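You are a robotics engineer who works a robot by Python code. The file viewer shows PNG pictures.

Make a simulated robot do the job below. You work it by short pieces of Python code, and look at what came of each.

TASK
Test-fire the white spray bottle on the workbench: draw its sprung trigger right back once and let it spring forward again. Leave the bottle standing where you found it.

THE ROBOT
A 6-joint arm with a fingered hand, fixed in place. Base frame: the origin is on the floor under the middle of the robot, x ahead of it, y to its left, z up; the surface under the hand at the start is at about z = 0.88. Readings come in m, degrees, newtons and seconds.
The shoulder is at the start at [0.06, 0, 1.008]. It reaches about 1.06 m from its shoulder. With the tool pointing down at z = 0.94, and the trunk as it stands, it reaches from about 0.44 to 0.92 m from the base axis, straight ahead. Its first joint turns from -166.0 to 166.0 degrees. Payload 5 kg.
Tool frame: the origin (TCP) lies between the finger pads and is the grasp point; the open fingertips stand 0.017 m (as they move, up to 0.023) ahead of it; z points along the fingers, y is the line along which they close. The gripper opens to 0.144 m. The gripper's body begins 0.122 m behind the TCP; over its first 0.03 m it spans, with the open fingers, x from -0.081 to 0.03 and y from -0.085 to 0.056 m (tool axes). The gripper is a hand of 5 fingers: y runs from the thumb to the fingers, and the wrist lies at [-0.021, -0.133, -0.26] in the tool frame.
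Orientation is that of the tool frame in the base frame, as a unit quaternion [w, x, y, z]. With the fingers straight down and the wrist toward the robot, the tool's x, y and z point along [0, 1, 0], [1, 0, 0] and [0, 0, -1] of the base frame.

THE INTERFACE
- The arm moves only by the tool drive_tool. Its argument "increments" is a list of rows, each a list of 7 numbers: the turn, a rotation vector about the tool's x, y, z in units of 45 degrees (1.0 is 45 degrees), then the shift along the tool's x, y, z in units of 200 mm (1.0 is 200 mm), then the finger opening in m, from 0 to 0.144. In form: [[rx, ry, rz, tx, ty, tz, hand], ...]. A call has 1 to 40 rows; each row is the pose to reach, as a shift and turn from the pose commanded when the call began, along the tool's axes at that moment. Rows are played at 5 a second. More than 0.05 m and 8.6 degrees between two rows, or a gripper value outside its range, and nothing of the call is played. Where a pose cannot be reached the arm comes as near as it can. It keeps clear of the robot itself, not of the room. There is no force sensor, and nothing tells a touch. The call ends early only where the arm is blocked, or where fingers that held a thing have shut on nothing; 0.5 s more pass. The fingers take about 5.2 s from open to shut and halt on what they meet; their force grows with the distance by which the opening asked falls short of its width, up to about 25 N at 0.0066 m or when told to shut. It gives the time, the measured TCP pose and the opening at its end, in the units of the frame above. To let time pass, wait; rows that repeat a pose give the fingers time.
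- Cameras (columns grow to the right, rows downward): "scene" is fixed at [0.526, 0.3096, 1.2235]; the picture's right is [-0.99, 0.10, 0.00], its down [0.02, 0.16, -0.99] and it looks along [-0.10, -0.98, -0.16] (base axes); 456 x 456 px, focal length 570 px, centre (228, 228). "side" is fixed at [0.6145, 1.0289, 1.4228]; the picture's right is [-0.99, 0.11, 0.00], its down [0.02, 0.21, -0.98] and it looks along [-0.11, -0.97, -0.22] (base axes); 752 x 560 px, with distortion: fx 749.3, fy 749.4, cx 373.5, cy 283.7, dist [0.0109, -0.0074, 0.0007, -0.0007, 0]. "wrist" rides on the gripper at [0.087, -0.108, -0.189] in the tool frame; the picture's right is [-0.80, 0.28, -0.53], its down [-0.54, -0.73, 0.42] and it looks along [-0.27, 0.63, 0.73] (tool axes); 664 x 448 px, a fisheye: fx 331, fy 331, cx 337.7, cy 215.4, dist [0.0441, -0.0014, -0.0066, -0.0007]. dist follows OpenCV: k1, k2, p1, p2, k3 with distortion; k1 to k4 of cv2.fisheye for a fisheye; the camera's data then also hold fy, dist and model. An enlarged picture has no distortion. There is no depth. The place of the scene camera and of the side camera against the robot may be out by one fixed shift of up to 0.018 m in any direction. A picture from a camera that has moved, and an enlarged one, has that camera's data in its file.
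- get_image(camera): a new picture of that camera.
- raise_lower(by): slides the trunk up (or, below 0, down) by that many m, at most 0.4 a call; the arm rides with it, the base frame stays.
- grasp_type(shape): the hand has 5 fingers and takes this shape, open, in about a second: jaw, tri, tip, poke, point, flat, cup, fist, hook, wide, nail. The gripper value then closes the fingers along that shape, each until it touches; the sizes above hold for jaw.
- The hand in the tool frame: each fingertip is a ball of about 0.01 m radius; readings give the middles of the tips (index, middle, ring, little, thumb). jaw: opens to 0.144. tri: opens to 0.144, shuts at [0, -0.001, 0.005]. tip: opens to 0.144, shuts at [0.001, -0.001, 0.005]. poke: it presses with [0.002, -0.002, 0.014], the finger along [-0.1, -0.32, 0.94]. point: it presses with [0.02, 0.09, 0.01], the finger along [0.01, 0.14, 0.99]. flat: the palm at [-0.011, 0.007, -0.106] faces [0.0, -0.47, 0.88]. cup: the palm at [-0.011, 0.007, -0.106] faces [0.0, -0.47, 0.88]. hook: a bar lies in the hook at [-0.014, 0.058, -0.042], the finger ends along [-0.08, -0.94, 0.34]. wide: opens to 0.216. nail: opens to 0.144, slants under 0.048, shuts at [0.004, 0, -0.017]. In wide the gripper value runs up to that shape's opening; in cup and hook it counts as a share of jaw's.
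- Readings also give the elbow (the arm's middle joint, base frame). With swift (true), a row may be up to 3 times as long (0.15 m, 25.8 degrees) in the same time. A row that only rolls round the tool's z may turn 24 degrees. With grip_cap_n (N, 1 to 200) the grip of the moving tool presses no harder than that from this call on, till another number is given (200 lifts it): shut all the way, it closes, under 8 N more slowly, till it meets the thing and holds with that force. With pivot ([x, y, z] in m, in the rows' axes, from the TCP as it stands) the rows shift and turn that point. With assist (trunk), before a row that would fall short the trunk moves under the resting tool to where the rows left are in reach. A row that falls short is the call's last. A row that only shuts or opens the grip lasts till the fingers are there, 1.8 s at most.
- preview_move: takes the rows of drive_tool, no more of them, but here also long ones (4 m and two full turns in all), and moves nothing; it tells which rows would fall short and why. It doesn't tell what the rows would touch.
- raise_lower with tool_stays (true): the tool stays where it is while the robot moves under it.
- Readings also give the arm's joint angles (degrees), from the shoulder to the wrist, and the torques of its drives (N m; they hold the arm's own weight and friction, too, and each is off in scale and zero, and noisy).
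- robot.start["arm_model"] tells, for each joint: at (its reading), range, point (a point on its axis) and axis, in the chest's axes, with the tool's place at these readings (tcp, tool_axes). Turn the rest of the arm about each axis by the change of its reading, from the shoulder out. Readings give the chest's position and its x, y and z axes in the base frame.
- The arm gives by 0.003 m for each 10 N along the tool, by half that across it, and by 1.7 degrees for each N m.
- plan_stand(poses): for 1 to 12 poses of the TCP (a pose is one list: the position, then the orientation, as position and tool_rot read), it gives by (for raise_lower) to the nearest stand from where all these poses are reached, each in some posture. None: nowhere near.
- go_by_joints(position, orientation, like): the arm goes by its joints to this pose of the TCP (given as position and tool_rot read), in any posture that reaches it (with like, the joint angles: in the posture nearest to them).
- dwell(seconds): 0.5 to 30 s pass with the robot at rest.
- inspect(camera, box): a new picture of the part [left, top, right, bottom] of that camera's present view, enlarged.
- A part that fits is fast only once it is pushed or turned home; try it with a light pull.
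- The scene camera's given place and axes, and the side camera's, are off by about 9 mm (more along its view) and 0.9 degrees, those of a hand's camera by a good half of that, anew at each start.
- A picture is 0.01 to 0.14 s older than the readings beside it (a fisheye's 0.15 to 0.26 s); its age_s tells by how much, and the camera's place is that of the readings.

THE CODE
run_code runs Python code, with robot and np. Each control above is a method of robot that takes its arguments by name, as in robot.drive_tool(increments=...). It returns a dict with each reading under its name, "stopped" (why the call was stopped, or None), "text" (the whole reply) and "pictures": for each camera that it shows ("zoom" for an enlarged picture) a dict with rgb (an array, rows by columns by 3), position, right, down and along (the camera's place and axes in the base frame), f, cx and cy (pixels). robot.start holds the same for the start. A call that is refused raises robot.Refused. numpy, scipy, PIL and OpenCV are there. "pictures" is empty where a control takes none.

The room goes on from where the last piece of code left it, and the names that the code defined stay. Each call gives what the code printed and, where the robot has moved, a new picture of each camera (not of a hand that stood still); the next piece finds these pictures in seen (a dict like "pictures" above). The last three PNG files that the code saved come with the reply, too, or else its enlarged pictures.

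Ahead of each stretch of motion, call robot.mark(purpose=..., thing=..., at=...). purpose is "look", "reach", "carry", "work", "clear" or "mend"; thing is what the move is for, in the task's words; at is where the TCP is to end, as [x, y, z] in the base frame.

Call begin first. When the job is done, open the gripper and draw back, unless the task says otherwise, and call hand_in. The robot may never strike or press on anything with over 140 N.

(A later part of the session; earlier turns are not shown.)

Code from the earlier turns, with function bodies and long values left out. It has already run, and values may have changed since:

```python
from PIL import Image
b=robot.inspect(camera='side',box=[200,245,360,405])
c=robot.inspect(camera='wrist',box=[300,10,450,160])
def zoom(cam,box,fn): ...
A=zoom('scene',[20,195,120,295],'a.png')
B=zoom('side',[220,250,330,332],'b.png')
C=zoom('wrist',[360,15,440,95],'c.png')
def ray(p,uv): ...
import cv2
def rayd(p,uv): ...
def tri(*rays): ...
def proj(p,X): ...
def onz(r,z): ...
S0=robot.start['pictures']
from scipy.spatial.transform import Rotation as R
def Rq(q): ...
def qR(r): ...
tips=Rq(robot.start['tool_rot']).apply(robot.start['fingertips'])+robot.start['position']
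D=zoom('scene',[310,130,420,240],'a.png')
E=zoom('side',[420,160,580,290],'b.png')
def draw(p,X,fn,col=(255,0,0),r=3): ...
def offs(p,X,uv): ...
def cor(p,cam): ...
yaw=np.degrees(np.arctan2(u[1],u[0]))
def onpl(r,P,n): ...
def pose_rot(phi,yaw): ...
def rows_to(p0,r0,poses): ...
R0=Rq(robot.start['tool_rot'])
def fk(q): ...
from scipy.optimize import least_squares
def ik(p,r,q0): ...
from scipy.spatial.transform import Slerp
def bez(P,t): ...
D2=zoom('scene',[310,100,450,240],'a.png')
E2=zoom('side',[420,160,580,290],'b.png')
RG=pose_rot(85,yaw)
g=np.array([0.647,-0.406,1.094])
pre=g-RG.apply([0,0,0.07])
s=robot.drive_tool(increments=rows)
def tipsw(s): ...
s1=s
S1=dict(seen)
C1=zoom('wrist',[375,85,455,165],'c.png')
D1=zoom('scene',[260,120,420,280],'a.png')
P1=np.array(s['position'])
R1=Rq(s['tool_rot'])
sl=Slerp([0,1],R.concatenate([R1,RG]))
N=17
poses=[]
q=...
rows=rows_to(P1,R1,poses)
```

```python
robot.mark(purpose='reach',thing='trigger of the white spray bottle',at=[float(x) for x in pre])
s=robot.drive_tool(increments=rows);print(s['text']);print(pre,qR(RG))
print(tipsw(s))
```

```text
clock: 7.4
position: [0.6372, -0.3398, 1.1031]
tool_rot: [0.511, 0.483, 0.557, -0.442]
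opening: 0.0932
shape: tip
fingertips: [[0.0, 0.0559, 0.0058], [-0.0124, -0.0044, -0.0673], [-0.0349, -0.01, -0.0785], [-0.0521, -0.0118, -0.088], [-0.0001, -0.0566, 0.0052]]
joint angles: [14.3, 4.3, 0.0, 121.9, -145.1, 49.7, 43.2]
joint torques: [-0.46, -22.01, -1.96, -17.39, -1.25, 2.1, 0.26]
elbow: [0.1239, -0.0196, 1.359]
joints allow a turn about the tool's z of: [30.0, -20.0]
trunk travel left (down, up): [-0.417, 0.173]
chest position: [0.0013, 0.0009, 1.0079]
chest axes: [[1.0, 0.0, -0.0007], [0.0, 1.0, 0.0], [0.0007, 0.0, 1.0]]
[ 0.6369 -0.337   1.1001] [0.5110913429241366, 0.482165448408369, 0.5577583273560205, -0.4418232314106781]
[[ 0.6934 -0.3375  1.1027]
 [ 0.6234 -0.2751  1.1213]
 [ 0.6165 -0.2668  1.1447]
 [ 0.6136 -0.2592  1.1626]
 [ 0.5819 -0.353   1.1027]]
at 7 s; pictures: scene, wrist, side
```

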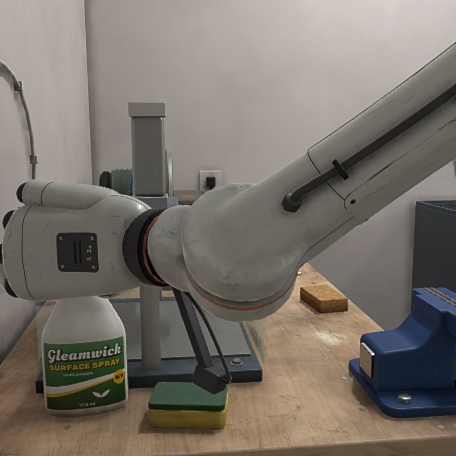

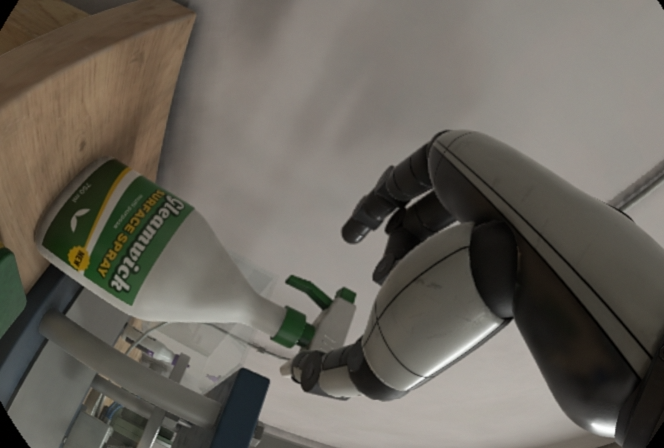

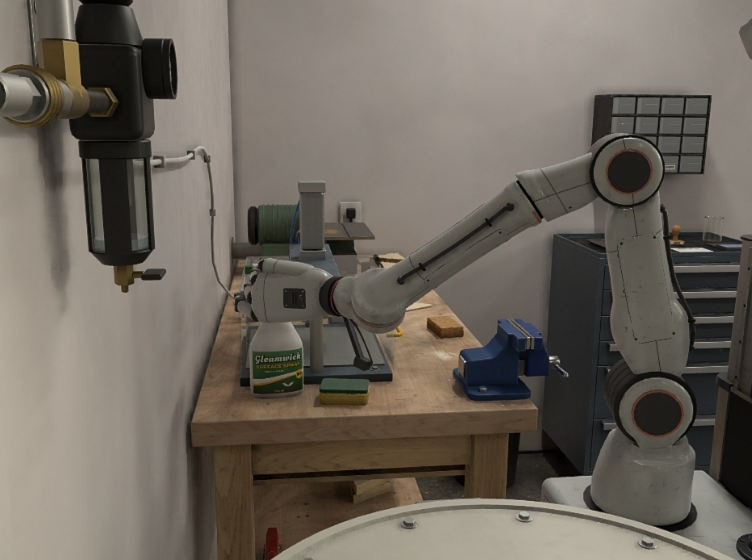

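```python
s2=s;S2=dict(seen)
C2=zoom('wrist',[260,265,375,380],'a.png')
F2=zoom('wrist',[325,185,405,265],'b.png')
E3=zoom('side',[220,240,350,337],'c.png')
print(proj(C2,tipsw(s2)[[4]]),proj(F2,tipsw(s2)[[0]]),proj(cor(E3,'side'),tipsw(s2)[[0,4]]))
print(proj(C2,[[0.678,-0.407,1.099],[0.673,-0.407,1.079],[0.632,-0.413,1.096]]))
for p in (C,C1,C2,F2,S2['wrist']): print({k:v for k,v in p.items() if k!='rgb'})
```

```text
a.png (664, 664, 3) 1683.2 446.2 -254.3
b.png (664, 664, 3) 2477.0 122.7 258.3
c.png (561, 752, 3) 4335.1 887.6 252.6
[[277.6989 526.5943]] [[229.1269 354.4146]] [[121.1141 332.028 ]
 [469.697  311.8684]]
[[282.1492  69.0347]
 [175.8226  38.6995]
 [169.461  301.9122]]
{'position': array([ 0.0831, -0.3441,  1.3142]), 'right': array([ 0.2814, -0.798 ,  0.5329]), 'down': array([-0.7263, -0.5401, -0.4252]), 'along': array([ 0.6271, -0.2674, -0.7315]), 'f': 2058.5, 'cx': -109.2, 'cy': 1443.7, 'age_s': 0.196}
{'position': array([ 0.2058, -0.2047,  1.2643]), 'right': array([ 0.2907, -0.5231,  0.8011]), 'down': array([-0.6968, -0.6896, -0.1975]), 'along': array([ 0.6557, -0.5008, -0.565 ]), 'f': 2408.8, 'cx': -270.2, 'cy': 1034.0, 'age_s': 0.205}
{'position': array([ 0.5017, -0.1616,  1.0327]), 'right': array([0.2122, 0.4995, 0.84  ]), 'down': array([-0.6511, -0.5687,  0.5026]), 'along': array([ 0.7288, -0.6535,  0.2045]), 'f': 1683.2, 'cx': 446.2, 'cy': -254.3, 'age_s': 0.183}
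{'position': array([ 0.5017, -0.1616,  1.0327]), 'right': array([0.2122, 0.4995, 0.84  ]), 'down': array([-0.6511, -0.5687,  0.5026]), 'along': array([ 0.7288, -0.6535,  0.2045]), 'f': 2477.0, 'cx': 122.7, 'cy': 258.3, 'age_s': 0.183}
{'position': array([ 0.5017, -0.1616,  1.0327]), 'right': array([0.2122, 0.4995, 0.84  ]), 'down': array([-0.6511, -0.5687,  0.5026]), 'along': array([ 0.7288, -0.6535,  0.2045]), 'f': 331.0, 'cx': 337.7, 'cy': 215.4, 'fy': 331.0, 'dist': array([ 0.0441, -0.0014, -0.0066, -0.0007]), 'model': 'fisheye', 'age_s': 0.183}
at 7 s; pictures: a.png, b.png, c.png
```

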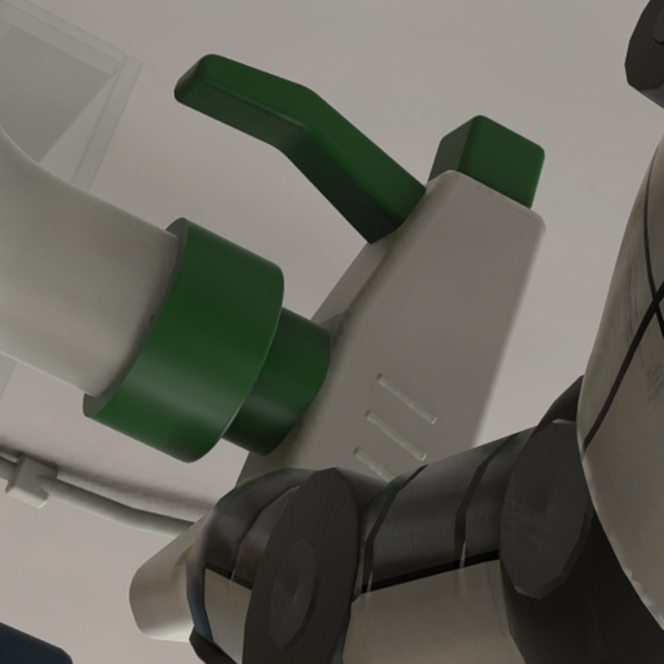

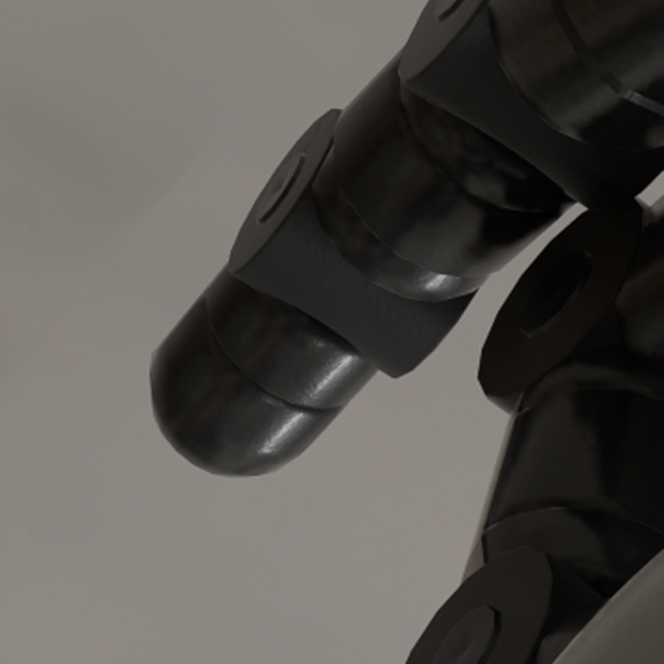

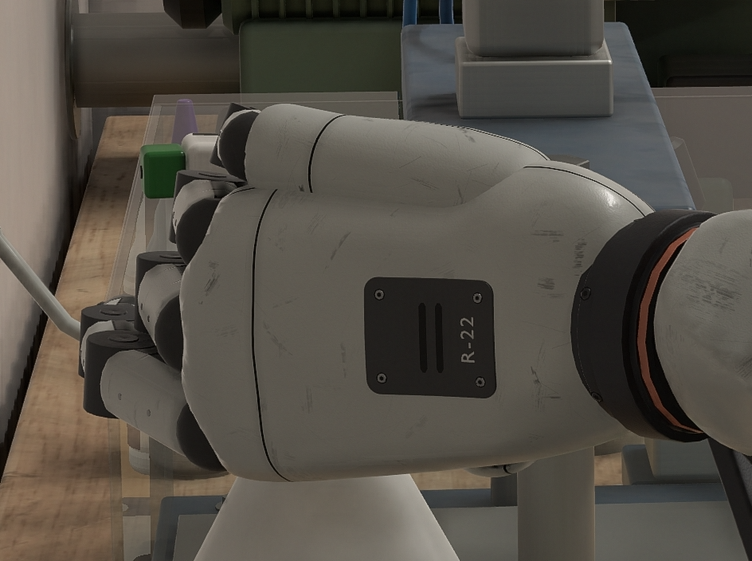

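```python
def crop(p,c,h=20,sc=8,gain=1.0):
    x,y=int(c[0]),int(c[1]);im=Image.fromarray(p['rgb']).crop((x-h,y-h,x+h,y+h)).resize((2*h*sc,2*h*sc),Image.BICUBIC)
    im=np.clip(np.array(im)*gain,0,255).astype(np.uint8)
    cv2.putText(im,f'{x-h},{y-h}',(2,12),0,0.45,(255,255,0),1);return im
r1=[crop(S0['wrist'],(298,403),gain=1.6),crop(S1['wrist'],(298,388),gain=1.6),crop(S0['wrist'],(355,202),gain=1.6),crop(S1['wrist'],(358,220),gain=1.6)]
r2=[crop(S0['wrist'],(305,70)),crop(S1['wrist'],(291,85)),crop(S2['wrist'],(194,20)),crop(S0['side'],(193,423))]
r3=[crop(S0['wrist'],(198,277)),crop(S1['wrist'],(141,367)),crop(S0['scene'],(405,398)),crop(S0['side'],(483,388))]
Image.fromarray(np.vstack([np.hstack(r) for r in (r1,r2,r3)])).save('a.png')
L2=zoom('wrist',[25,145,205,325],'b.png')
LS=zoom('scene',[35,325,135,425],'c.png')
```

```text
b.png (664, 664, 3) 698.7 957.9 268.5
c.png (456, 456, 3) 2600.0 880.1 -442.3
at 7 s; pictures: a.png, b.png, c.png
```

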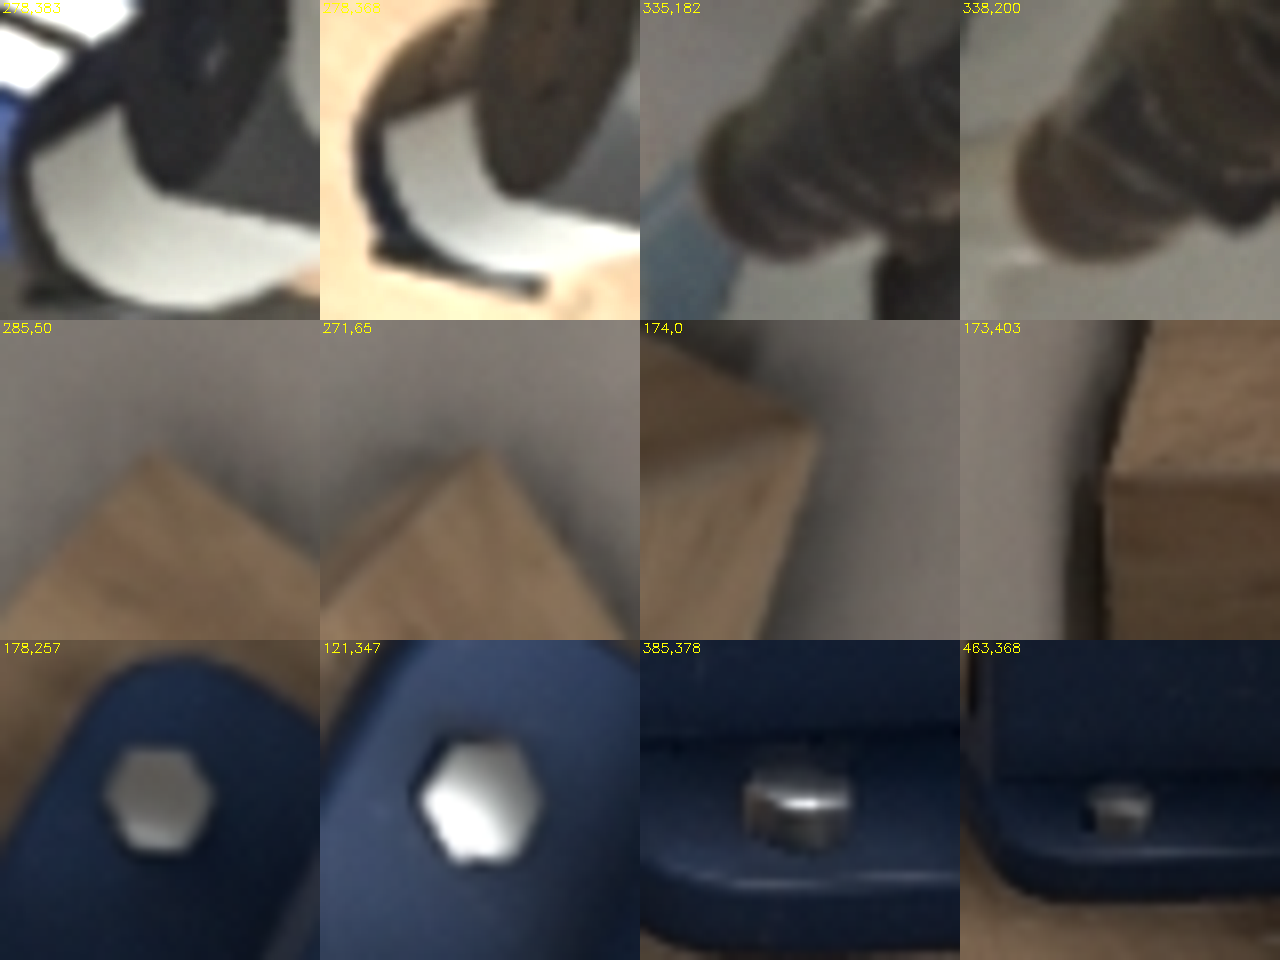

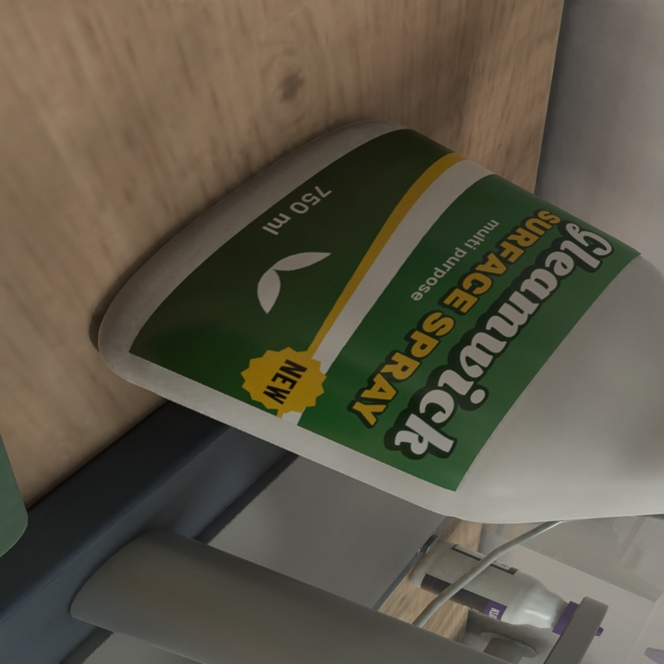

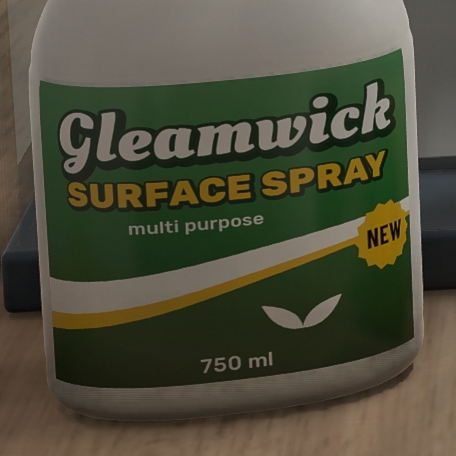

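```python
b0=b['pictures']['zoom'];c0=c['pictures']['zoom']
W='wrist';SC='scene';SD='side'
obs={
'r1t':[(A,SC,(258,93)),(B,SD,(373,139)),(C1,W,(420,292)),(C2,W,(436,422))],
'r1b':[(A,SC,(252,134)),(B,SD,(368,179)),(C1,W,(360,305)),(C2,W,(378,375))],
'r2t':[(A,SC,(281,92)),(B,SD,(394,138)),(C1,W,(418,311)),(C2,W,(426,460))],
'r2b':[(A,SC,(275,134)),(B,SD,(389,179)),(C1,W,(357,326)),(C2,W,(367,411))],
'r3b':[(A,SC,(298,133)),(B,SD,(410,178)),(C1,W,(355,347)),(C2,W,(356,448))],
'r4b':[(A,SC,(321,132)),(B,SD,(431,177)),(C1,W,(352,368))],
'sf':[(A,SC,(106,43)),(B,SD,(228,90)),(C,W,(420,121)),(C1,W,(521,187))],
'sb':[(A,SC,(356,46)),(B,SD,(459,92)),(C,W,(403,258))],
'nzb':[(A,SC,(43,121)),(B,SD,(172,165)),(C1,W,(415,150)),(C2,W,(480,116))],
'nzt':[(A,SC,(43,62)),(B,SD,(172,108)),(C1,W,(487,122)),(C2,W,(545,149)),(C,W,(386,93))],
'knee':[(A,SC,(97,236)),(B,SD,(217,266)),(C1,W,(268,247)),(C2,W,(311,89))],
'ttip':[(A,SC,(110,303)),(B,SD,(227,337)),(C1,W,(182,291)),(C2,W,(208,54))],
'bench':[(S0[W],W,(304,65.5)),(S1[W],W,(291.3,80.5)),(S2[W],W,(196,13)),(S0[SD],SD,(191.3,422)),(c0,W,(46,295))],
'vbolt':[(S0[W],W,(197.4,276.3)),(S1[W],W,(140.7,366.5)),(S0[SC],SC,(404.5,396)),(S0[SD],SD,(482.6,386.8))],
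'leaf':[(LS,SC,(302,326)),(b0,SD,(404,496)),(L2,W,(274,268))],
'ltr':[(LS,SC,(402,49)),(b0,SD,(451,362)),(L2,W,(456,491)),(c0,W,(193,477))],
'lbr':[(LS,SC,(414,340)),(b0,SD,(454,507)),(L2,W,(129,352)),(c0,W,(104,586))],
'new':[(LS,SC,(384,235)),(b0,SD,(442,451)),(L2,W,(283,381)),(c0,W,(130,531))],
}
t_tip=R0.apply([0.0005,0.0765,0.006])+[0.19,-0.4304,1.1257]
known=[(D,SC,(190,372),tips[0]),(E,SD,(183,488),tips[0]),(E,SD,(514,478),tips[4]),(D2,SC,(155,388),t_tip),(E2,SD,(189,487),t_tip),
(D1,SC,(57,320),tipsw(s1)[0]),(D1,SC,(368,311),tipsw(s1)[4]),(F2,W,(237,388),tipsw(s2)[0]),(S0[W],W,(352.5,203.7),tips[0]),(S1[W],W,(355.5,222),tipsw(s1)[0])]
names=list(obs);ci={W:0,SC:1,SD:2}
def adj(p,cam,x):
    e=x[ci[cam]*6:ci[cam]*6+6];M=np.array([p['right'],p['down'],p['along']]).T
    M2=M@R.from_rotvec(e[:3]).as_matrix();q=dict(p);q['right'],q['down'],q['along']=M2.T;q['position']=p['position']+M@e[3:];return q
def res(x):
    out=[]
    for i,k in enumerate(names):
        X=x[18+3*i:21+3*i]
        for p,cam,uv in obs[k]:
            o,d=rayd(adj(p,cam,x),uv);v=X-o;sg=0.0006+ (0.7*np.linalg.norm(v)/p['f'])
            out+=list((v-d*(v@d))/sg)
    for p,cam,uv,X in known:
        o,d=rayd(adj(p,cam,x),uv);v=X-o;out+=list((v-d*(v@d))/0.0009)
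    out+=list(x[:18]/np.array([.006]*3+[.0035]*3+([.01]*3+[.011]*3)*2))
    return np.array(out)
x0=np.r_[np.zeros(18),np.concatenate([tri(*[rayd(p,uv) for p,_,uv in obs[k]])[0] for k in names])]
sol=least_squares(res,x0,x_scale=0.001);X=sol.x
cov=np.linalg.inv(sol.jac.T@sol.jac);sd=np.sqrt(np.diag(cov))
print(np.sqrt(np.mean(sol.fun**2)),np.abs(sol.fun).max());print(X[:18].reshape(3,6))
PT={k:X[18+3*i:21+3*i] for i,k in enumerate(names)}
for i,k in enumerate(names): print(k,PT[k],sd[18+3*i:21+3*i])
print(sol.fun[-48:-18].reshape(-1,3))
d=PT['sf']-PT['sb'];print(np.degrees(np.arctan2(d[1],d[0])))
```

```text
0.6203681626429555 3.2838710492479066
[[ 0.0001 -0.0185  0.0197  0.0047 -0.0031  0.0048]
 [-0.0015  0.0049  0.0086  0.003  -0.011  -0.0004]
 [ 0.003   0.0101 -0.0049 -0.0049  0.0021  0.0003]]
r1t [ 0.632  -0.4012  1.1378] [0.0009 0.0011 0.0007]
r1b [ 0.634  -0.4001  1.1263] [0.0009 0.0011 0.0007]
r2t [ 0.626  -0.4018  1.1378] [0.0009 0.0011 0.0007]
r2b [ 0.6281 -0.4009  1.1261] [0.0009 0.0011 0.0007]
r3b [ 0.6223 -0.4018  1.1261] [0.0009 0.0011 0.0007]
r4b [ 0.6161 -0.4024  1.1263] [0.0009 0.0012 0.0007]
sf [ 0.6726 -0.4087  1.1507] [0.001  0.0012 0.0007]
sb [ 0.6075 -0.4187  1.1468] [0.0009 0.0012 0.0007]
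nzb [ 0.6878 -0.3985  1.1319] [0.001  0.0012 0.0007]
nzt [ 0.6876 -0.3999  1.1465] [0.001  0.0011 0.0007]
knee [ 0.6764 -0.4     1.1009] [0.001  0.0012 0.0007]
ttip [ 0.674  -0.4003  1.0815] [0.001  0.0012 0.0007]
bench [ 0.7871 -0.2833  0.882 ] [0.0023 0.0015 0.0013]
vbolt [ 0.2277 -0.3428  0.9051] [0.0011 0.0015 0.0015]
leaf [ 0.6106 -0.3843  0.9073] [0.0012 0.0031 0.0015]
ltr [ 0.5819 -0.4017  0.9802] [0.0009 0.0014 0.0007]
lbr [ 0.5813 -0.4001  0.8936] [0.001  0.0015 0.0009]
new [ 0.5878 -0.3942  0.9285] [0.001  0.0015 0.0008]
[[ 0.2872 -0.1098  0.069 ]
 [ 0.4152  0.0967 -0.9512]
 [-0.7322  0.1792  0.3774]
 [ 0.7319 -0.2281 -0.1722]
 [ 0.3435 -0.0126 -0.3425]
 [ 1.0559 -0.3229  0.6114]
 [-1.7245  0.7544 -0.281 ]
 [ 0.2875  0.1527 -0.3901]
 [-0.1234  0.8075 -0.4265]
 [-0.3496 -0.2023 -0.2214]]
8.684753536217627
at 7 s; pictures: none, as the robot has not moved
```

```python
yaw=8.5;u=np.array([np.cos(np.radians(yaw)),np.sin(np.radians(yaw)),0]);n=np.array([-u[1],u[0],0]);ez=np.array([0,0,1.])
Aa,Ba,Ca,C1a,C2a=adj(A,SC,X),adj(B,SD,X),adj(C,W,X),adj(C1,W,X),adj(C2,W,X)
# collar silhouette: rays tangent to an upright cylinder
sil=[(Aa,(210.5,238)),(Aa,(333,233)),(Ba,(319,272)),(Ba,(435,270)),(C2a,(232,240)),(C2a,(135,439)),(C1a,(215,340)),(C1a,(238,512)),(Ca,(212,338))]
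def f(x):
    return [abs(np.cross(np.r_[ray(p,uv)[1][:2],0]/np.linalg.norm(ray(p,uv)[1][:2]),np.r_[x[:2]-p['position'][:2],0])[2])-x[2] for p,uv in sil]
cs=least_squares(f,[0.632,-0.415,0.017]);print(cs.x,cs.fun)
AX=np.r_[cs.x[:2],0];rc=cs.x[2]
loc=lambda P:np.array([(P-AX)@u,(P-AX)@n,P[2]])
for k in ('sf','sb','knee','ttip','nzb','r1b','r4b'):print(k,loc(PT[k]))
for nm,a_,b_ in [('knee front',(94,235),(213,262)),('knee back',(123,231),(242,265)),('tip',(119,303),(234,337)),('tip back',(131,298),(245,333)),('top front',(110,140),(229,181)),('top back',(149,146),(266,187)),('collar back bottom',(334,262),(435,301)),('collar back top',(332,200),(434,240)),('tail low',(400,200),(498,239)),('tail mid',(365,187),(465,224)),('neck f',(225,300),(331,340))]:
    print(nm,loc(onpl(ray(Aa,a_),AX,n)),loc(onpl(ray(Ba,b_),AX,n)))
ang=np.linspace(0,2*np.pi,30)
pts=[AX+[rc*np.cos(t),rc*np.sin(t),z] for t in ang for z in (1.0875,1.105)]
pts+=[AX+u*a_+n*b_+ez*z for a_,z in ((0.0465,1.1009),(0.044,1.0815)) for b_ in (-.008,0,.008)]
draw(C2a,np.array(pts),'a.png');draw(C1a,np.array(pts),'b.png')
```

```text
[ 0.632  -0.4126  0.0162] [ 0.0002  0.0001 -0.0001  0.0004  0.0001  0.0002  0.0008 -0.0006 -0.0012]
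sf [ 0.0407 -0.0022  1.1507]
sb [-0.0252 -0.0024  1.1468]
knee [0.0458 0.0059 1.1009]
ttip [0.0433 0.006  1.0815]
nzb [0.0572 0.0057 1.1319]
r1b [0.0039 0.0121 1.1263]
r4b [-0.0142  0.0125  1.1263]
knee front [ 0.0468 -0.      1.099 ] [ 0.0462 -0.      1.1018]
knee back [0.0392 0.     1.0997] [ 0.038  -0.      1.1005]
tip [ 0.0413 -0.      1.0797] [ 0.0408 -0.      1.0797]
tip back [ 0.0382 -0.      1.0809] [0.0377 0.     1.0807]
top front [0.0411 0.     1.1248] [0.041 0.    1.125]
top back [ 0.0311 -0.      1.1227] [ 0.0307 -0.      1.1227]
collar back bottom [-0.0162 -0.      1.0877] [-0.0167 -0.      1.087 ]
collar back top [-0.0165  0.      1.1052] [-0.0167 -0.      1.1049]
tail low [-0.0349 -0.      1.1042] [-0.0352  0.      1.1042]
tail mid [-0.0256 -0.      1.1084] [-0.0257 -0.      1.1091]
neck f [0.0134 0.     1.0788] [0.0133 0.     1.0772]
at 7 s; pictures: a.png, b.png
```

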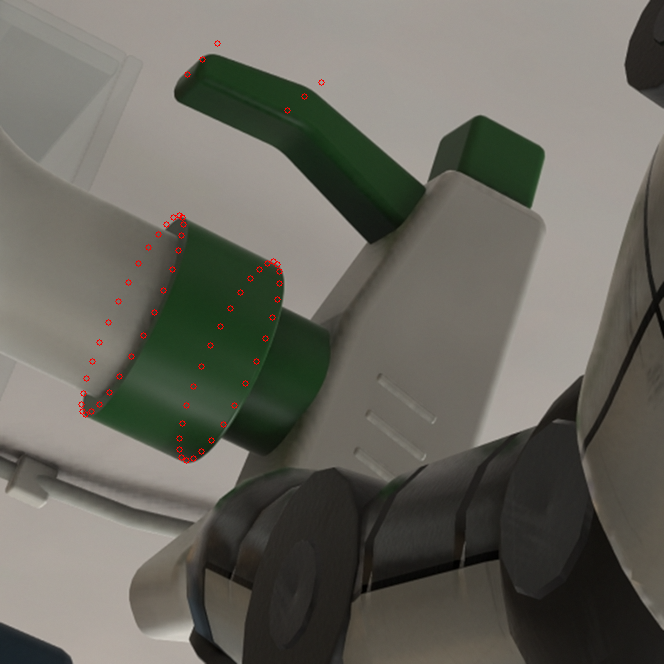

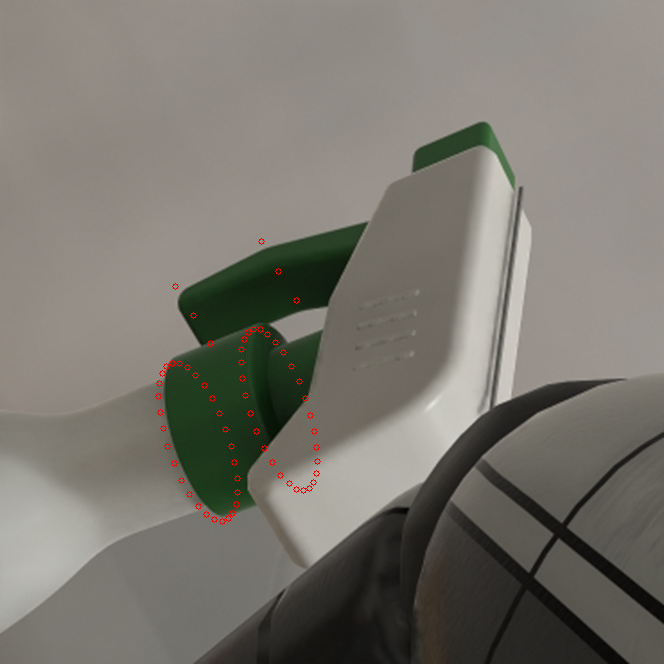

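```python
AX=np.array([0.6321,-0.4141,0]);RG=pose_rot(85,yaw)
def tcp_for(uc,nc,z): return AX+u*uc+n*nc+ez*z-RG.apply([0,-0.0004,0.0055])
def go(poses,**k):
    global s
    rows=rows_to(np.array(s['position']),Rq(s['tool_rot']),poses)
    pv=robot.preview_move(increments=rows)['text']
    if 'every row is in reach' not in pv: print(pv);return
    s=robot.drive_tool(increments=rows,**k);print(s['text']);print([loc(t) for t in tipsw(s)[[0,4]]])
P1=np.array(s['position']);R1=Rq(s['tool_rot']);tg=tcp_for(0.015,0,1.0875)
sl=Slerp([0,1],R.concatenate([R1,RG]));N=9;poses=[]
for i in range(1,N+1):
    t0=i/N;t=t0*t0*(3-2*t0)
    poses.append((bez([P1,tg+n*0.045,tg+n*0.03,tg],t),sl(t),0.092+(0.080-0.092)*min(1,i/3)))
robot.mark(purpose='reach',thing='trigger of the white spray bottle',at=[float(x) for x in tg])
go(poses)
s3=s
C3=zoom('wrist',[275,215,405,345],'a.png')
C3a=adj(C3,W,X)
def model():
    pts=[AX+[0.0165*np.cos(t),0.0165*np.sin(t),z] for t in ang for z in (1.0875,1.105)]
    pts+=[PT[k] for k in ('knee','ttip','nzb','r1b','r2b','r3b')]
    return np.array(pts)
draw(C3a,np.vstack([model(),tipsw(s)[[0,4]]]),'b.png')
```

```text
clock: 9.7
position: [0.6465, -0.4056, 1.0885]
tool_rot: [0.511, 0.483, 0.557, -0.442]
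opening: 0.0781
shape: tip
fingertips: [[-0.0003, 0.05, 0.0046], [-0.0124, -0.0044, -0.0673], [-0.0349, -0.01, -0.0785], [-0.0521, -0.0118, -0.088], [0.0004, -0.051, 0.0036]]
joint angles: [22.3, 9.8, 0.0, 117.4, -155.0, 45.5, 52.7]
joint torques: [-0.12, -24.21, -1.79, -17.72, -1.06, 2.64, 0.17]
elbow: [0.15, -0.0362, 1.3495]
joints allow a turn about the tool's z of: [10.0, -20.0]
trunk travel left (down, up): [-0.417, 0.173]
chest position: [0.0015, 0.0007, 1.0079]
chest axes: [[1.0, 0.0, -0.0009], [0.0, 1.0, 0.0002], [0.0009, -0.0002, 1.0]]
[array([0.0655, 0.0014, 1.0885]), array([-0.0355,  0.003 ,  1.0877])]
a.png (664, 664, 3) 1594.6 320.1 2.0
at 10 s; pictures: scene, wrist, side, a.png, b.png
```

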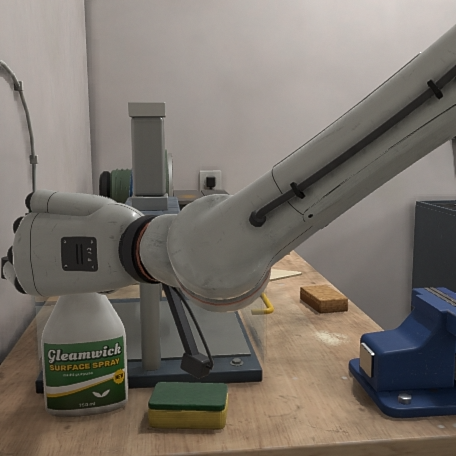

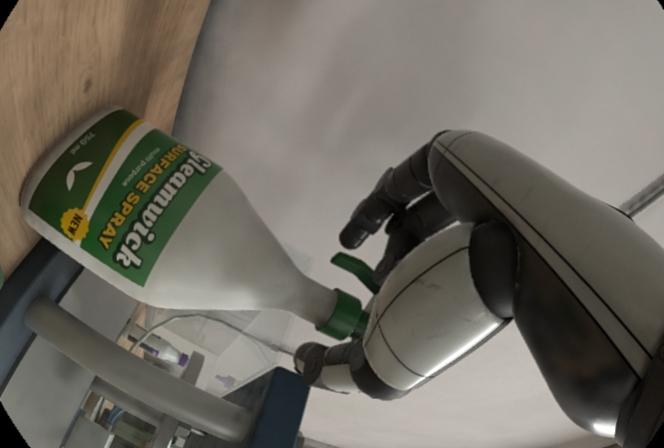

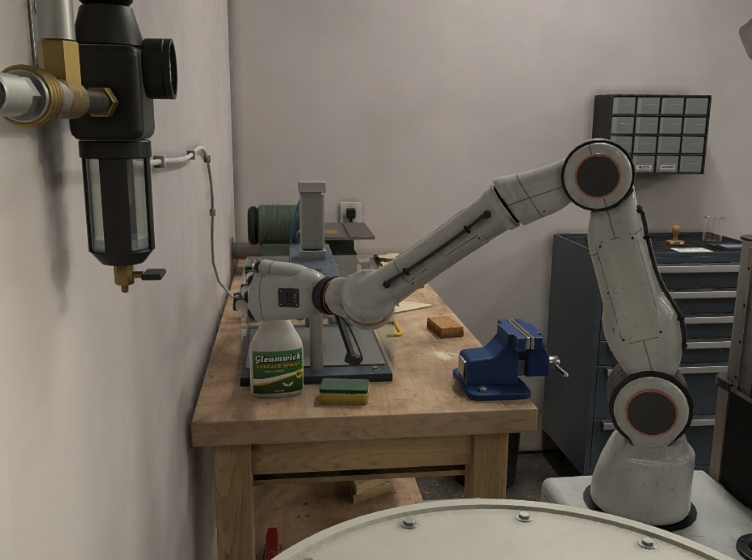

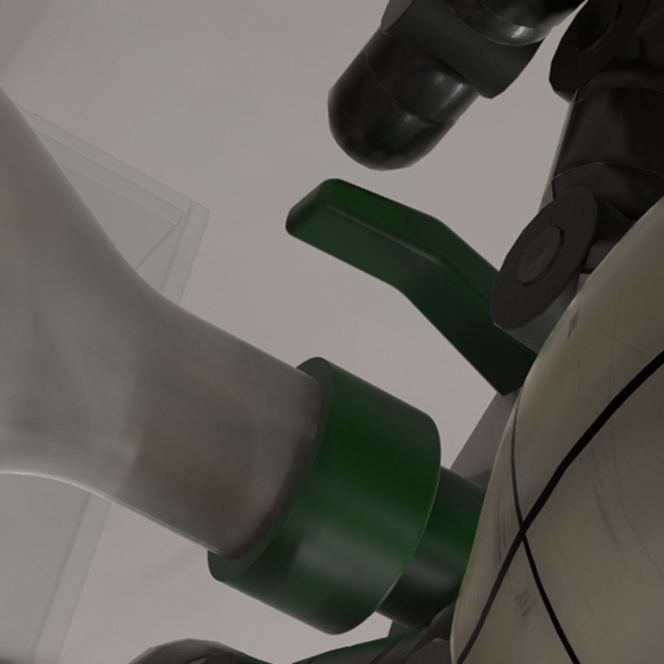

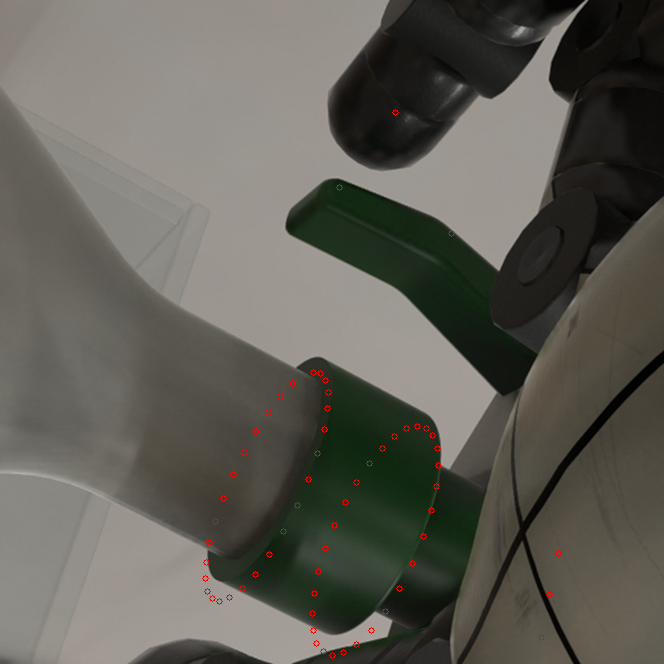

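```python
S3=dict(seen)
LS3=zoom('scene',[35,325,135,425],'c.png')
g1=cv2.cvtColor(LS['rgb'],cv2.COLOR_RGB2GRAY).astype(np.float32);g2=cv2.cvtColor(LS3['rgb'],cv2.COLOR_RGB2GRAY).astype(np.float32)
print(cv2.phaseCorrelate(g1[60:250,50:400],g2[60:250,50:400]))
L3=zoom('wrist',[15,95,225,305],'a.png')
T3=zoom('wrist',[280,280,400,400],'b.png')
draw(adj(T3,W,X),np.vstack([model(),tipsw(s)[[0,4]]]),'b.png')
I3=zoom('scene',[0,230,76,306],'c.png');print(proj(adj(I3,SC,X),tipsw(s)[[0]]))
```

```text
c.png (456, 456, 3) 2600.0 880.1 -442.3
((0.00035078208921390797, -0.010769631637089105), 0.9943897322372154)
a.png (664, 664, 3) 591.9 872.5 377.1
b.png (664, 664, 3) 1567.7 319.6 -309.7
c.png (456, 456, 3) 3421.1 1368.0 -12.0
[[151.6949 154.3199]]
at 10 s; pictures: a.png, b.png, c.png
```

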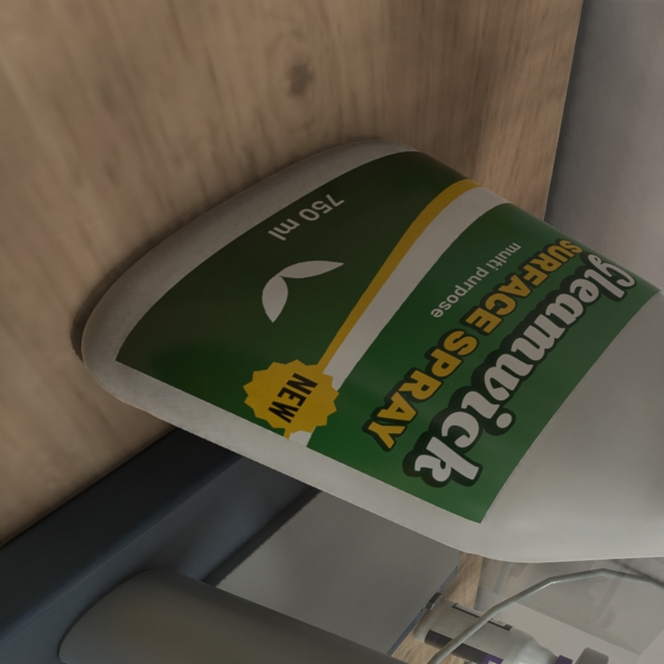

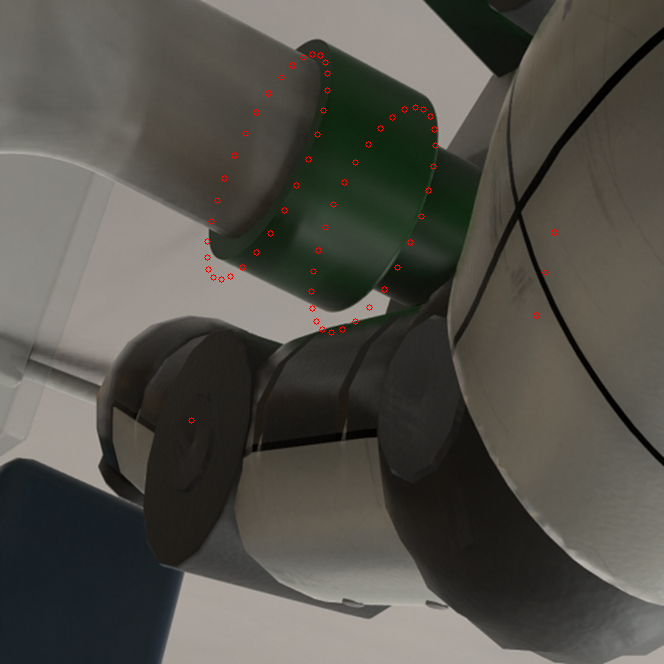

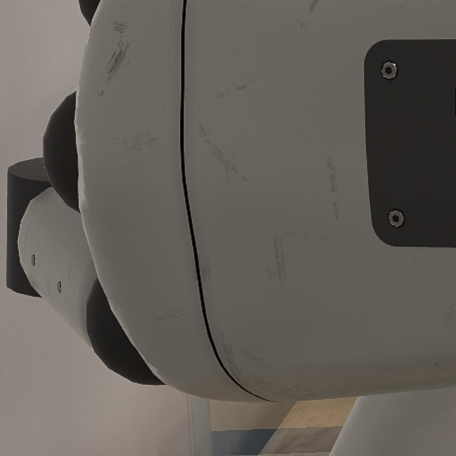

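```python
obs['leaf'].append((L3,W,(279,277)));obs['ltr'].append((L3,W,(481,523)));obs['lbr'].append((L3,W,(116,360)));obs['new'].append((L3,W,(291,396)))
obs['knee'].append((C3,W,(439,220)));obs['ttip'].append((C3,W,(331,179)))
known+=[(C3,W,(384,114),tipsw(s3)[0]),(T3,W,(180,408),tipsw(s3)[4])]
sil=[(A,SC,(210.5,238)),(A,SC,(333,233)),(B,SD,(319,272)),(B,SD,(435,270)),(C2,W,(232,240)),(C2,W,(135,439)),(C1,W,(215,340)),(C1,W,(238,512)),(C,W,(212,338)),(C3,W,(375,384)),(C3,W,(270,608))]
views=[C['position'],C1['position'],C2['position'],C3['position']]
nP=18+3*len(names)
def adj2(p,cam,x,rel=False):
    q=adj(p,cam,x)
    if cam==W and not rel:
        i=int(np.argmin([np.linalg.norm(p['position']-v) for v in views]));e=x[nP+4+6*i:nP+10+6*i];r=R.from_rotvec(e[:3])
        for k in('right','down','along'):q[k]=r.apply(q[k])
        q['position']=q['position']+e[3:]
    return q
def res2(x):
    out=[];P={}
    for i,k in enumerate(names):
        Xk=P[k]=x[18+3*i:21+3*i]
        for p,cam,uv in obs[k]:
            o,d=rayd(adj2(p,cam,x),uv);v=Xk-o;sg=(0.0007 if k in('knee','ttip','nzb','nzt','bench') else 0.0002)+(0.7*np.linalg.norm(v)/p['f'])
            out+=list((v-d*(v@d))/sg)
    for p,cam,uv,Xk in known:
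        o,d=rayd(adj2(p,cam,x,True),uv);v=Xk-o;out+=list((v-d*(v@d))/0.0011)
    cx=x[nP:nP+4]
    for p,cam,uv in sil:
        o,d=rayd(adj2(p,cam,x),uv);d=d[:2]/np.linalg.norm(d[:2]);v=cx[:2]-o[:2];out.append((abs(d[0]*v[1]-d[1]*v[0])-cx[2])/0.0004)
    nn=np.array([-np.sin(cx[3]),np.cos(cx[3])])
    out+=[(P[k][:2]-cx[:2])@nn/0.0003 for k in('sf','sb')]
    out+=list(x[:18]/np.array([.007]*3+[.004]*3+([.012]*3+[.011]*3)*2))
    out+=list(x[nP+4:]/np.array(([.002]*3+[.0006]*3)*4))
    return np.array(out)
sol=least_squares(res2,np.r_[X,0.632,-0.414,0.0165,0.148,np.zeros(24)],x_scale=0.001,loss='soft_l1');X2=sol.x
sd=np.sqrt(np.diag(np.linalg.inv(sol.jac.T@sol.jac)))
print(np.sqrt(np.mean(sol.fun**2)),np.abs(sol.fun).max());print(X2[:18].reshape(3,6));print(X2[nP:nP+4],sd[nP:nP+4]);print(X2[nP+4:].reshape(4,6))
PT={k:X2[18+3*i:21+3*i] for i,k in enumerate(names)}
AX=np.r_[X2[nP:nP+2],0]
for k in names:print(k,loc(PT[k]))
print([loc(t) for t in tipsw(s)[[0,4]]])
draw(adj2(C3,W,X2),np.vstack([model(),tipsw(s)[[0,4]]]),'a.png');draw(adj2(C2,W,X2),model(),'b.png');draw(adj2(T3,W,X2),np.vstack([model(),tipsw(s)[[0,4]]]),'c.png')
```

```text
0.47000852081047967 1.9164523240956208
[[-0.0061 -0.0061  0.0087  0.0013 -0.0049  0.0024]
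 [ 0.0006  0.0027  0.0084  0.0043 -0.0093 -0.0009]
 [ 0.0042  0.0104 -0.0053 -0.0056  0.0039 -0.0018]]
[ 0.6325 -0.413   0.0165  0.1377] [0.001  0.0012 0.0001 0.0112]
[[-0.0006 -0.0012  0.0021  0.      0.0001  0.0003]
 [ 0.0008  0.0038 -0.0011 -0.0001 -0.0001 -0.0005]
 [ 0.0023 -0.0004  0.0016  0.0009  0.0001 -0.0007]
 [-0.0003 -0.0011 -0.0009 -0.0005 -0.0001  0.0004]]
r1t [0.0017 0.0118 1.1376]
r1b [0.0039 0.0123 1.126 ]
r2t [-0.0043  0.012   1.1376]
r2b [-0.0021  0.0124  1.1258]
r3b [-0.0081  0.0123  1.1259]
r4b [-0.0143  0.0124  1.1258]
sf [ 0.0408 -0.0005  1.151 ]
sb [-0.0248  0.0002  1.1475]
nzb [0.0574 0.0062 1.1316]
nzt [0.057  0.006  1.1466]
knee [0.0461 0.0057 1.1001]
ttip [0.0434 0.0054 1.0808]
bench [0.1726 0.1031 0.8798]
vbolt [-0.3919  0.1266  0.9036]
leaf [-0.0173  0.0294  0.9059]
ltr [-0.0482  0.0176  0.9798]
lbr [-0.0485  0.0179  0.8926]
new [-0.0411  0.0235  0.9275]
[array([0.0649, 0.0004, 1.0885]), array([-0.0361,  0.002 ,  1.0877])]
at 10 s; pictures: a.png, b.png, c.png
```

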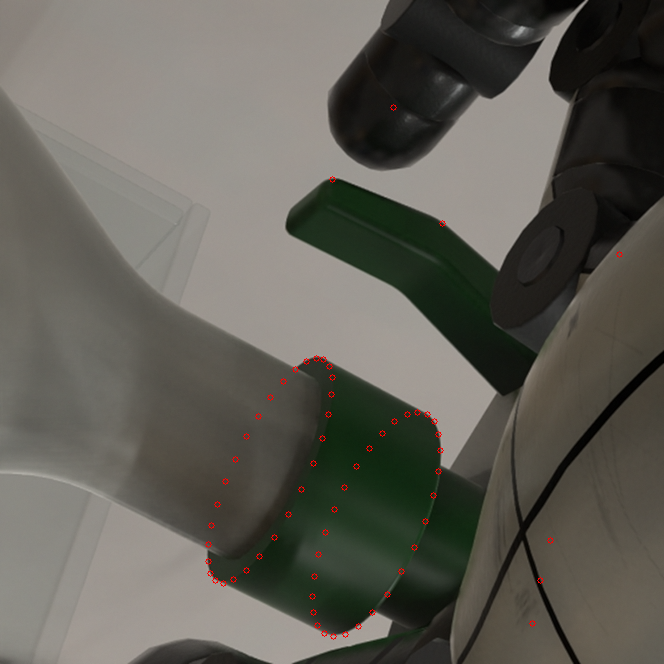

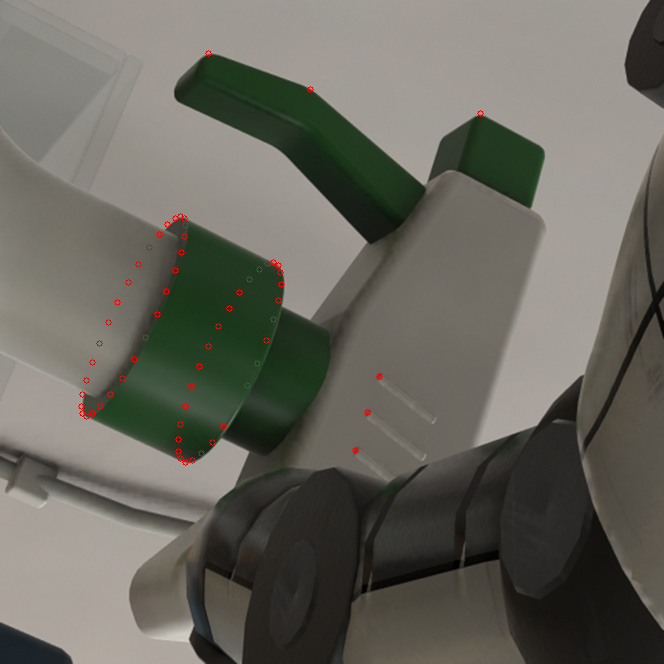

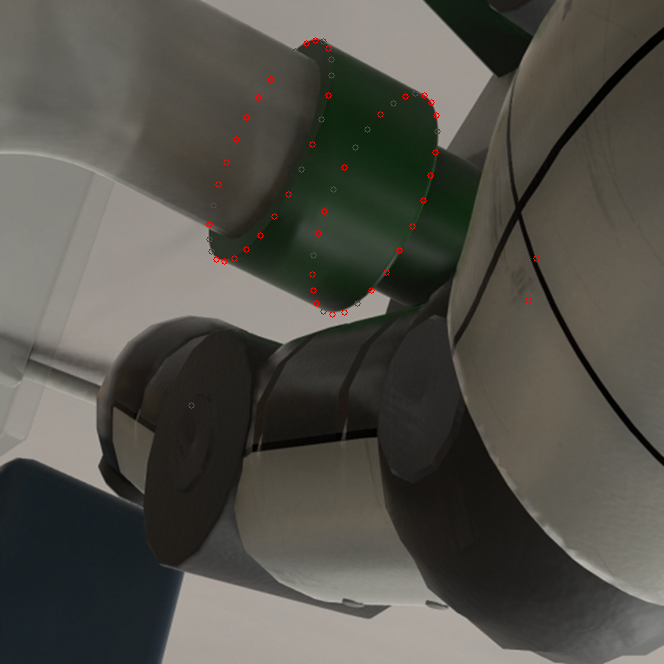

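```python
P1=np.array(s['position']);R1=Rq(s['tool_rot'])
dv=-0.0015*n+0.003*ez-0.0008*u
ops=[0.076,0.072,0.068,0.064,0.060]
poses=[(P1+dv*min(1,(i+1)/3),R1,o) for i,o in enumerate(ops)]
robot.mark(purpose='reach',thing='trigger of the white spray bottle',at=[float(x) for x in P1+dv])
go(poses);s4=s
C4=zoom('wrist',[275,215,405,345],'a.png')
T4=zoom('wrist',[265,225,425,385],'b.png')
draw(adj2(T4,W,X2),np.vstack([model(),tipsw(s)[[0,4]]]),'b.png')
def moved():
    z=robot.inspect(camera='scene',box=[35,325,135,425])['pictures']['zoom'];g2=cv2.cvtColor(z['rgb'],cv2.COLOR_RGB2GRAY).astype(np.float32)
    print('label shift mm top',np.array(cv2.phaseCorrelate(g1[60:250,50:400].copy(),g2[60:250,50:400].copy())[0])*0.29,'bottom',np.array(cv2.phaseCorrelate(g1[270:400,150:380].copy(),g2[270:400,150:380].copy())[0])*0.29)
moved()
```

```text
clock: 11.3
position: [0.646, -0.4076, 1.091]
tool_rot: [0.511, 0.483, 0.557, -0.442]
opening: 0.0579
shape: tip
fingertips: [[-0.0005, 0.0379, 0.0053], [-0.0116, -0.0051, -0.0736], [-0.0345, -0.0104, -0.0834], [-0.051, -0.0093, -0.093], [0.0003, -0.0392, 0.0039]]
joint angles: [22.5, 9.7, 0.0, 117.2, -154.9, 45.0, 52.7]
joint torques: [0.17, -24.51, -1.84, -18.43, -1.02, 2.68, 0.12]
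elbow: [0.1503, -0.038, 1.3497]
joints allow a turn about the tool's z of: [10.0, -20.0]
trunk travel left (down, up): [-0.417, 0.173]
chest position: [0.0015, 0.0007, 1.0078]
chest axes: [[1.0, 0.0, -0.0009], [0.0, 1.0, 0.0002], [0.0009, -0.0002, 1.0]]
[array([ 0.052 , -0.0022,  1.0911]), array([-0.0251, -0.0003,  1.0903])]
a.png (664, 664, 3) 1594.6 320.1 2.0
b.png (664, 664, 3) 1232.3 300.7 -35.9
label shift mm top [-0.0003 -0.0211] bottom [-0.0128  0.1251]
at 11 s; pictures: scene, wrist, side, a.png, b.png
```

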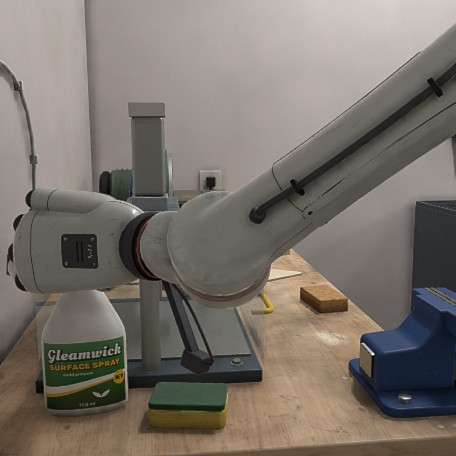

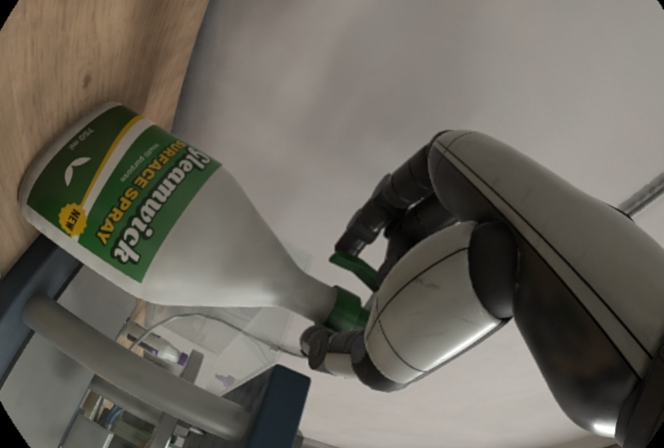

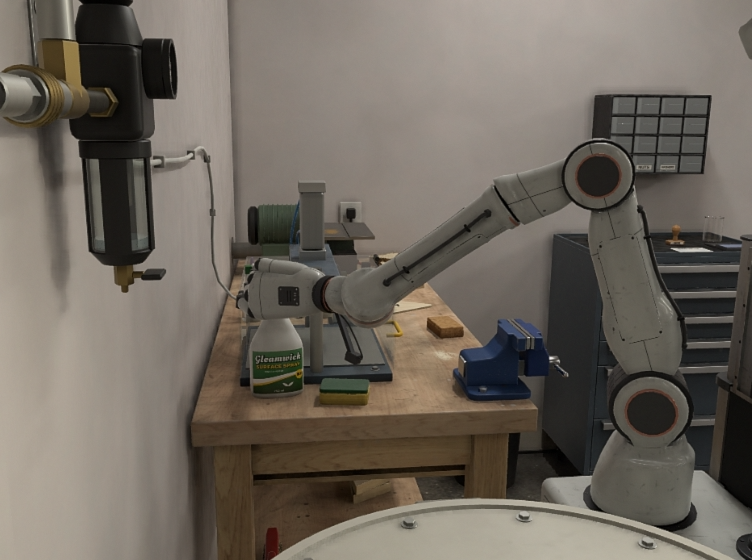

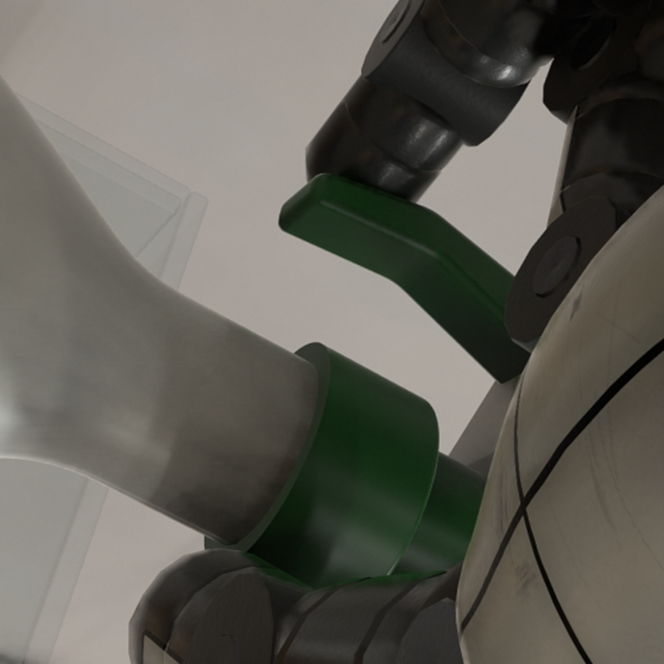

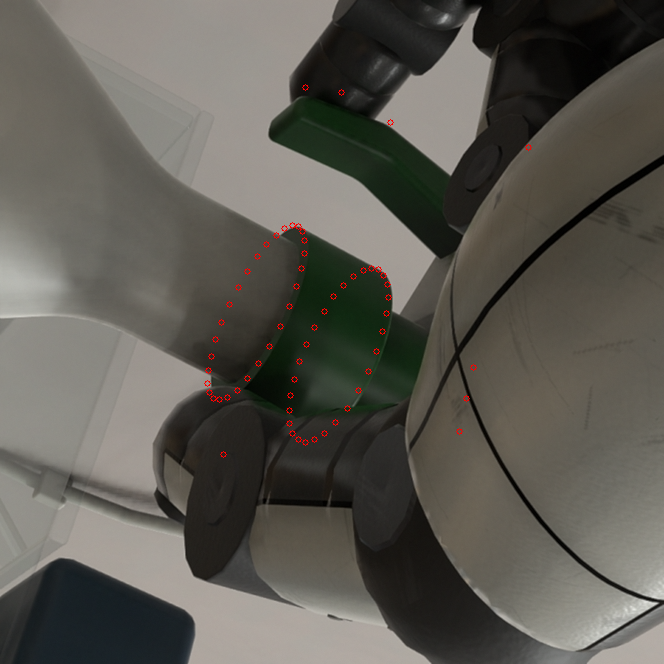

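```python
P1=np.array(s['position']);R1=Rq(s['tool_rot']);P4=P1.copy()
seq=[(0.056,0.0015),(0.052,0.0033),(0.048,0.005),(0.044,0.0066)]
poses=[(P1-u*d,R1,o) for o,d in seq]
robot.mark(purpose='work',thing='trigger of the white spray bottle',at=[float(x) for x in poses[-1][0]])
go(poses);s5=s
C5=zoom('wrist',[275,215,405,345],'a.png')
T5=zoom('wrist',[265,225,425,385],'b.png')
draw(adj2(T5,W,X2),np.vstack([model(),tipsw(s)[[0,4]]]),'b.png');moved()
```

```text
clock: 13.4
position: [0.639, -0.4092, 1.0896]
tool_rot: [0.511, 0.48, 0.559, -0.442]
opening: 0.0474
shape: tip
fingertips: [[0.0008, 0.0328, 0.0049], [-0.0121, -0.003, -0.0831], [-0.0361, -0.0071, -0.0925], [-0.0524, -0.0084, -0.1005], [0.0, -0.0331, 0.0038]]
joint angles: [22.9, 8.8, 0.0, 118.2, -155.4, 44.7, 53.0]
joint torques: [-0.71, -25.33, -2.19, -19.69, -1.14, 3.1, 0.23]
elbow: [0.1425, -0.035, 1.3552]
joints allow a turn about the tool's z of: [10.0, -20.0]
trunk travel left (down, up): [-0.417, 0.173]
chest position: [0.0016, 0.0006, 1.0079]
chest axes: [[1.0, 0.0, -0.001], [0.0, 1.0, 0.0003], [0.001, -0.0003, 1.0]]
[array([ 0.0398, -0.002 ,  1.0883]), array([-0.0261, -0.001 ,  1.0894])]
a.png (664, 664, 3) 1594.6 320.1 2.0
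b.png (664, 664, 3) 1232.3 300.7 -35.9
label shift mm top [ 0.3642 -0.1536] bottom [-0.0498 -0.0365]
at 14 s; pictures: scene, wrist, side, a.png, b.png
```

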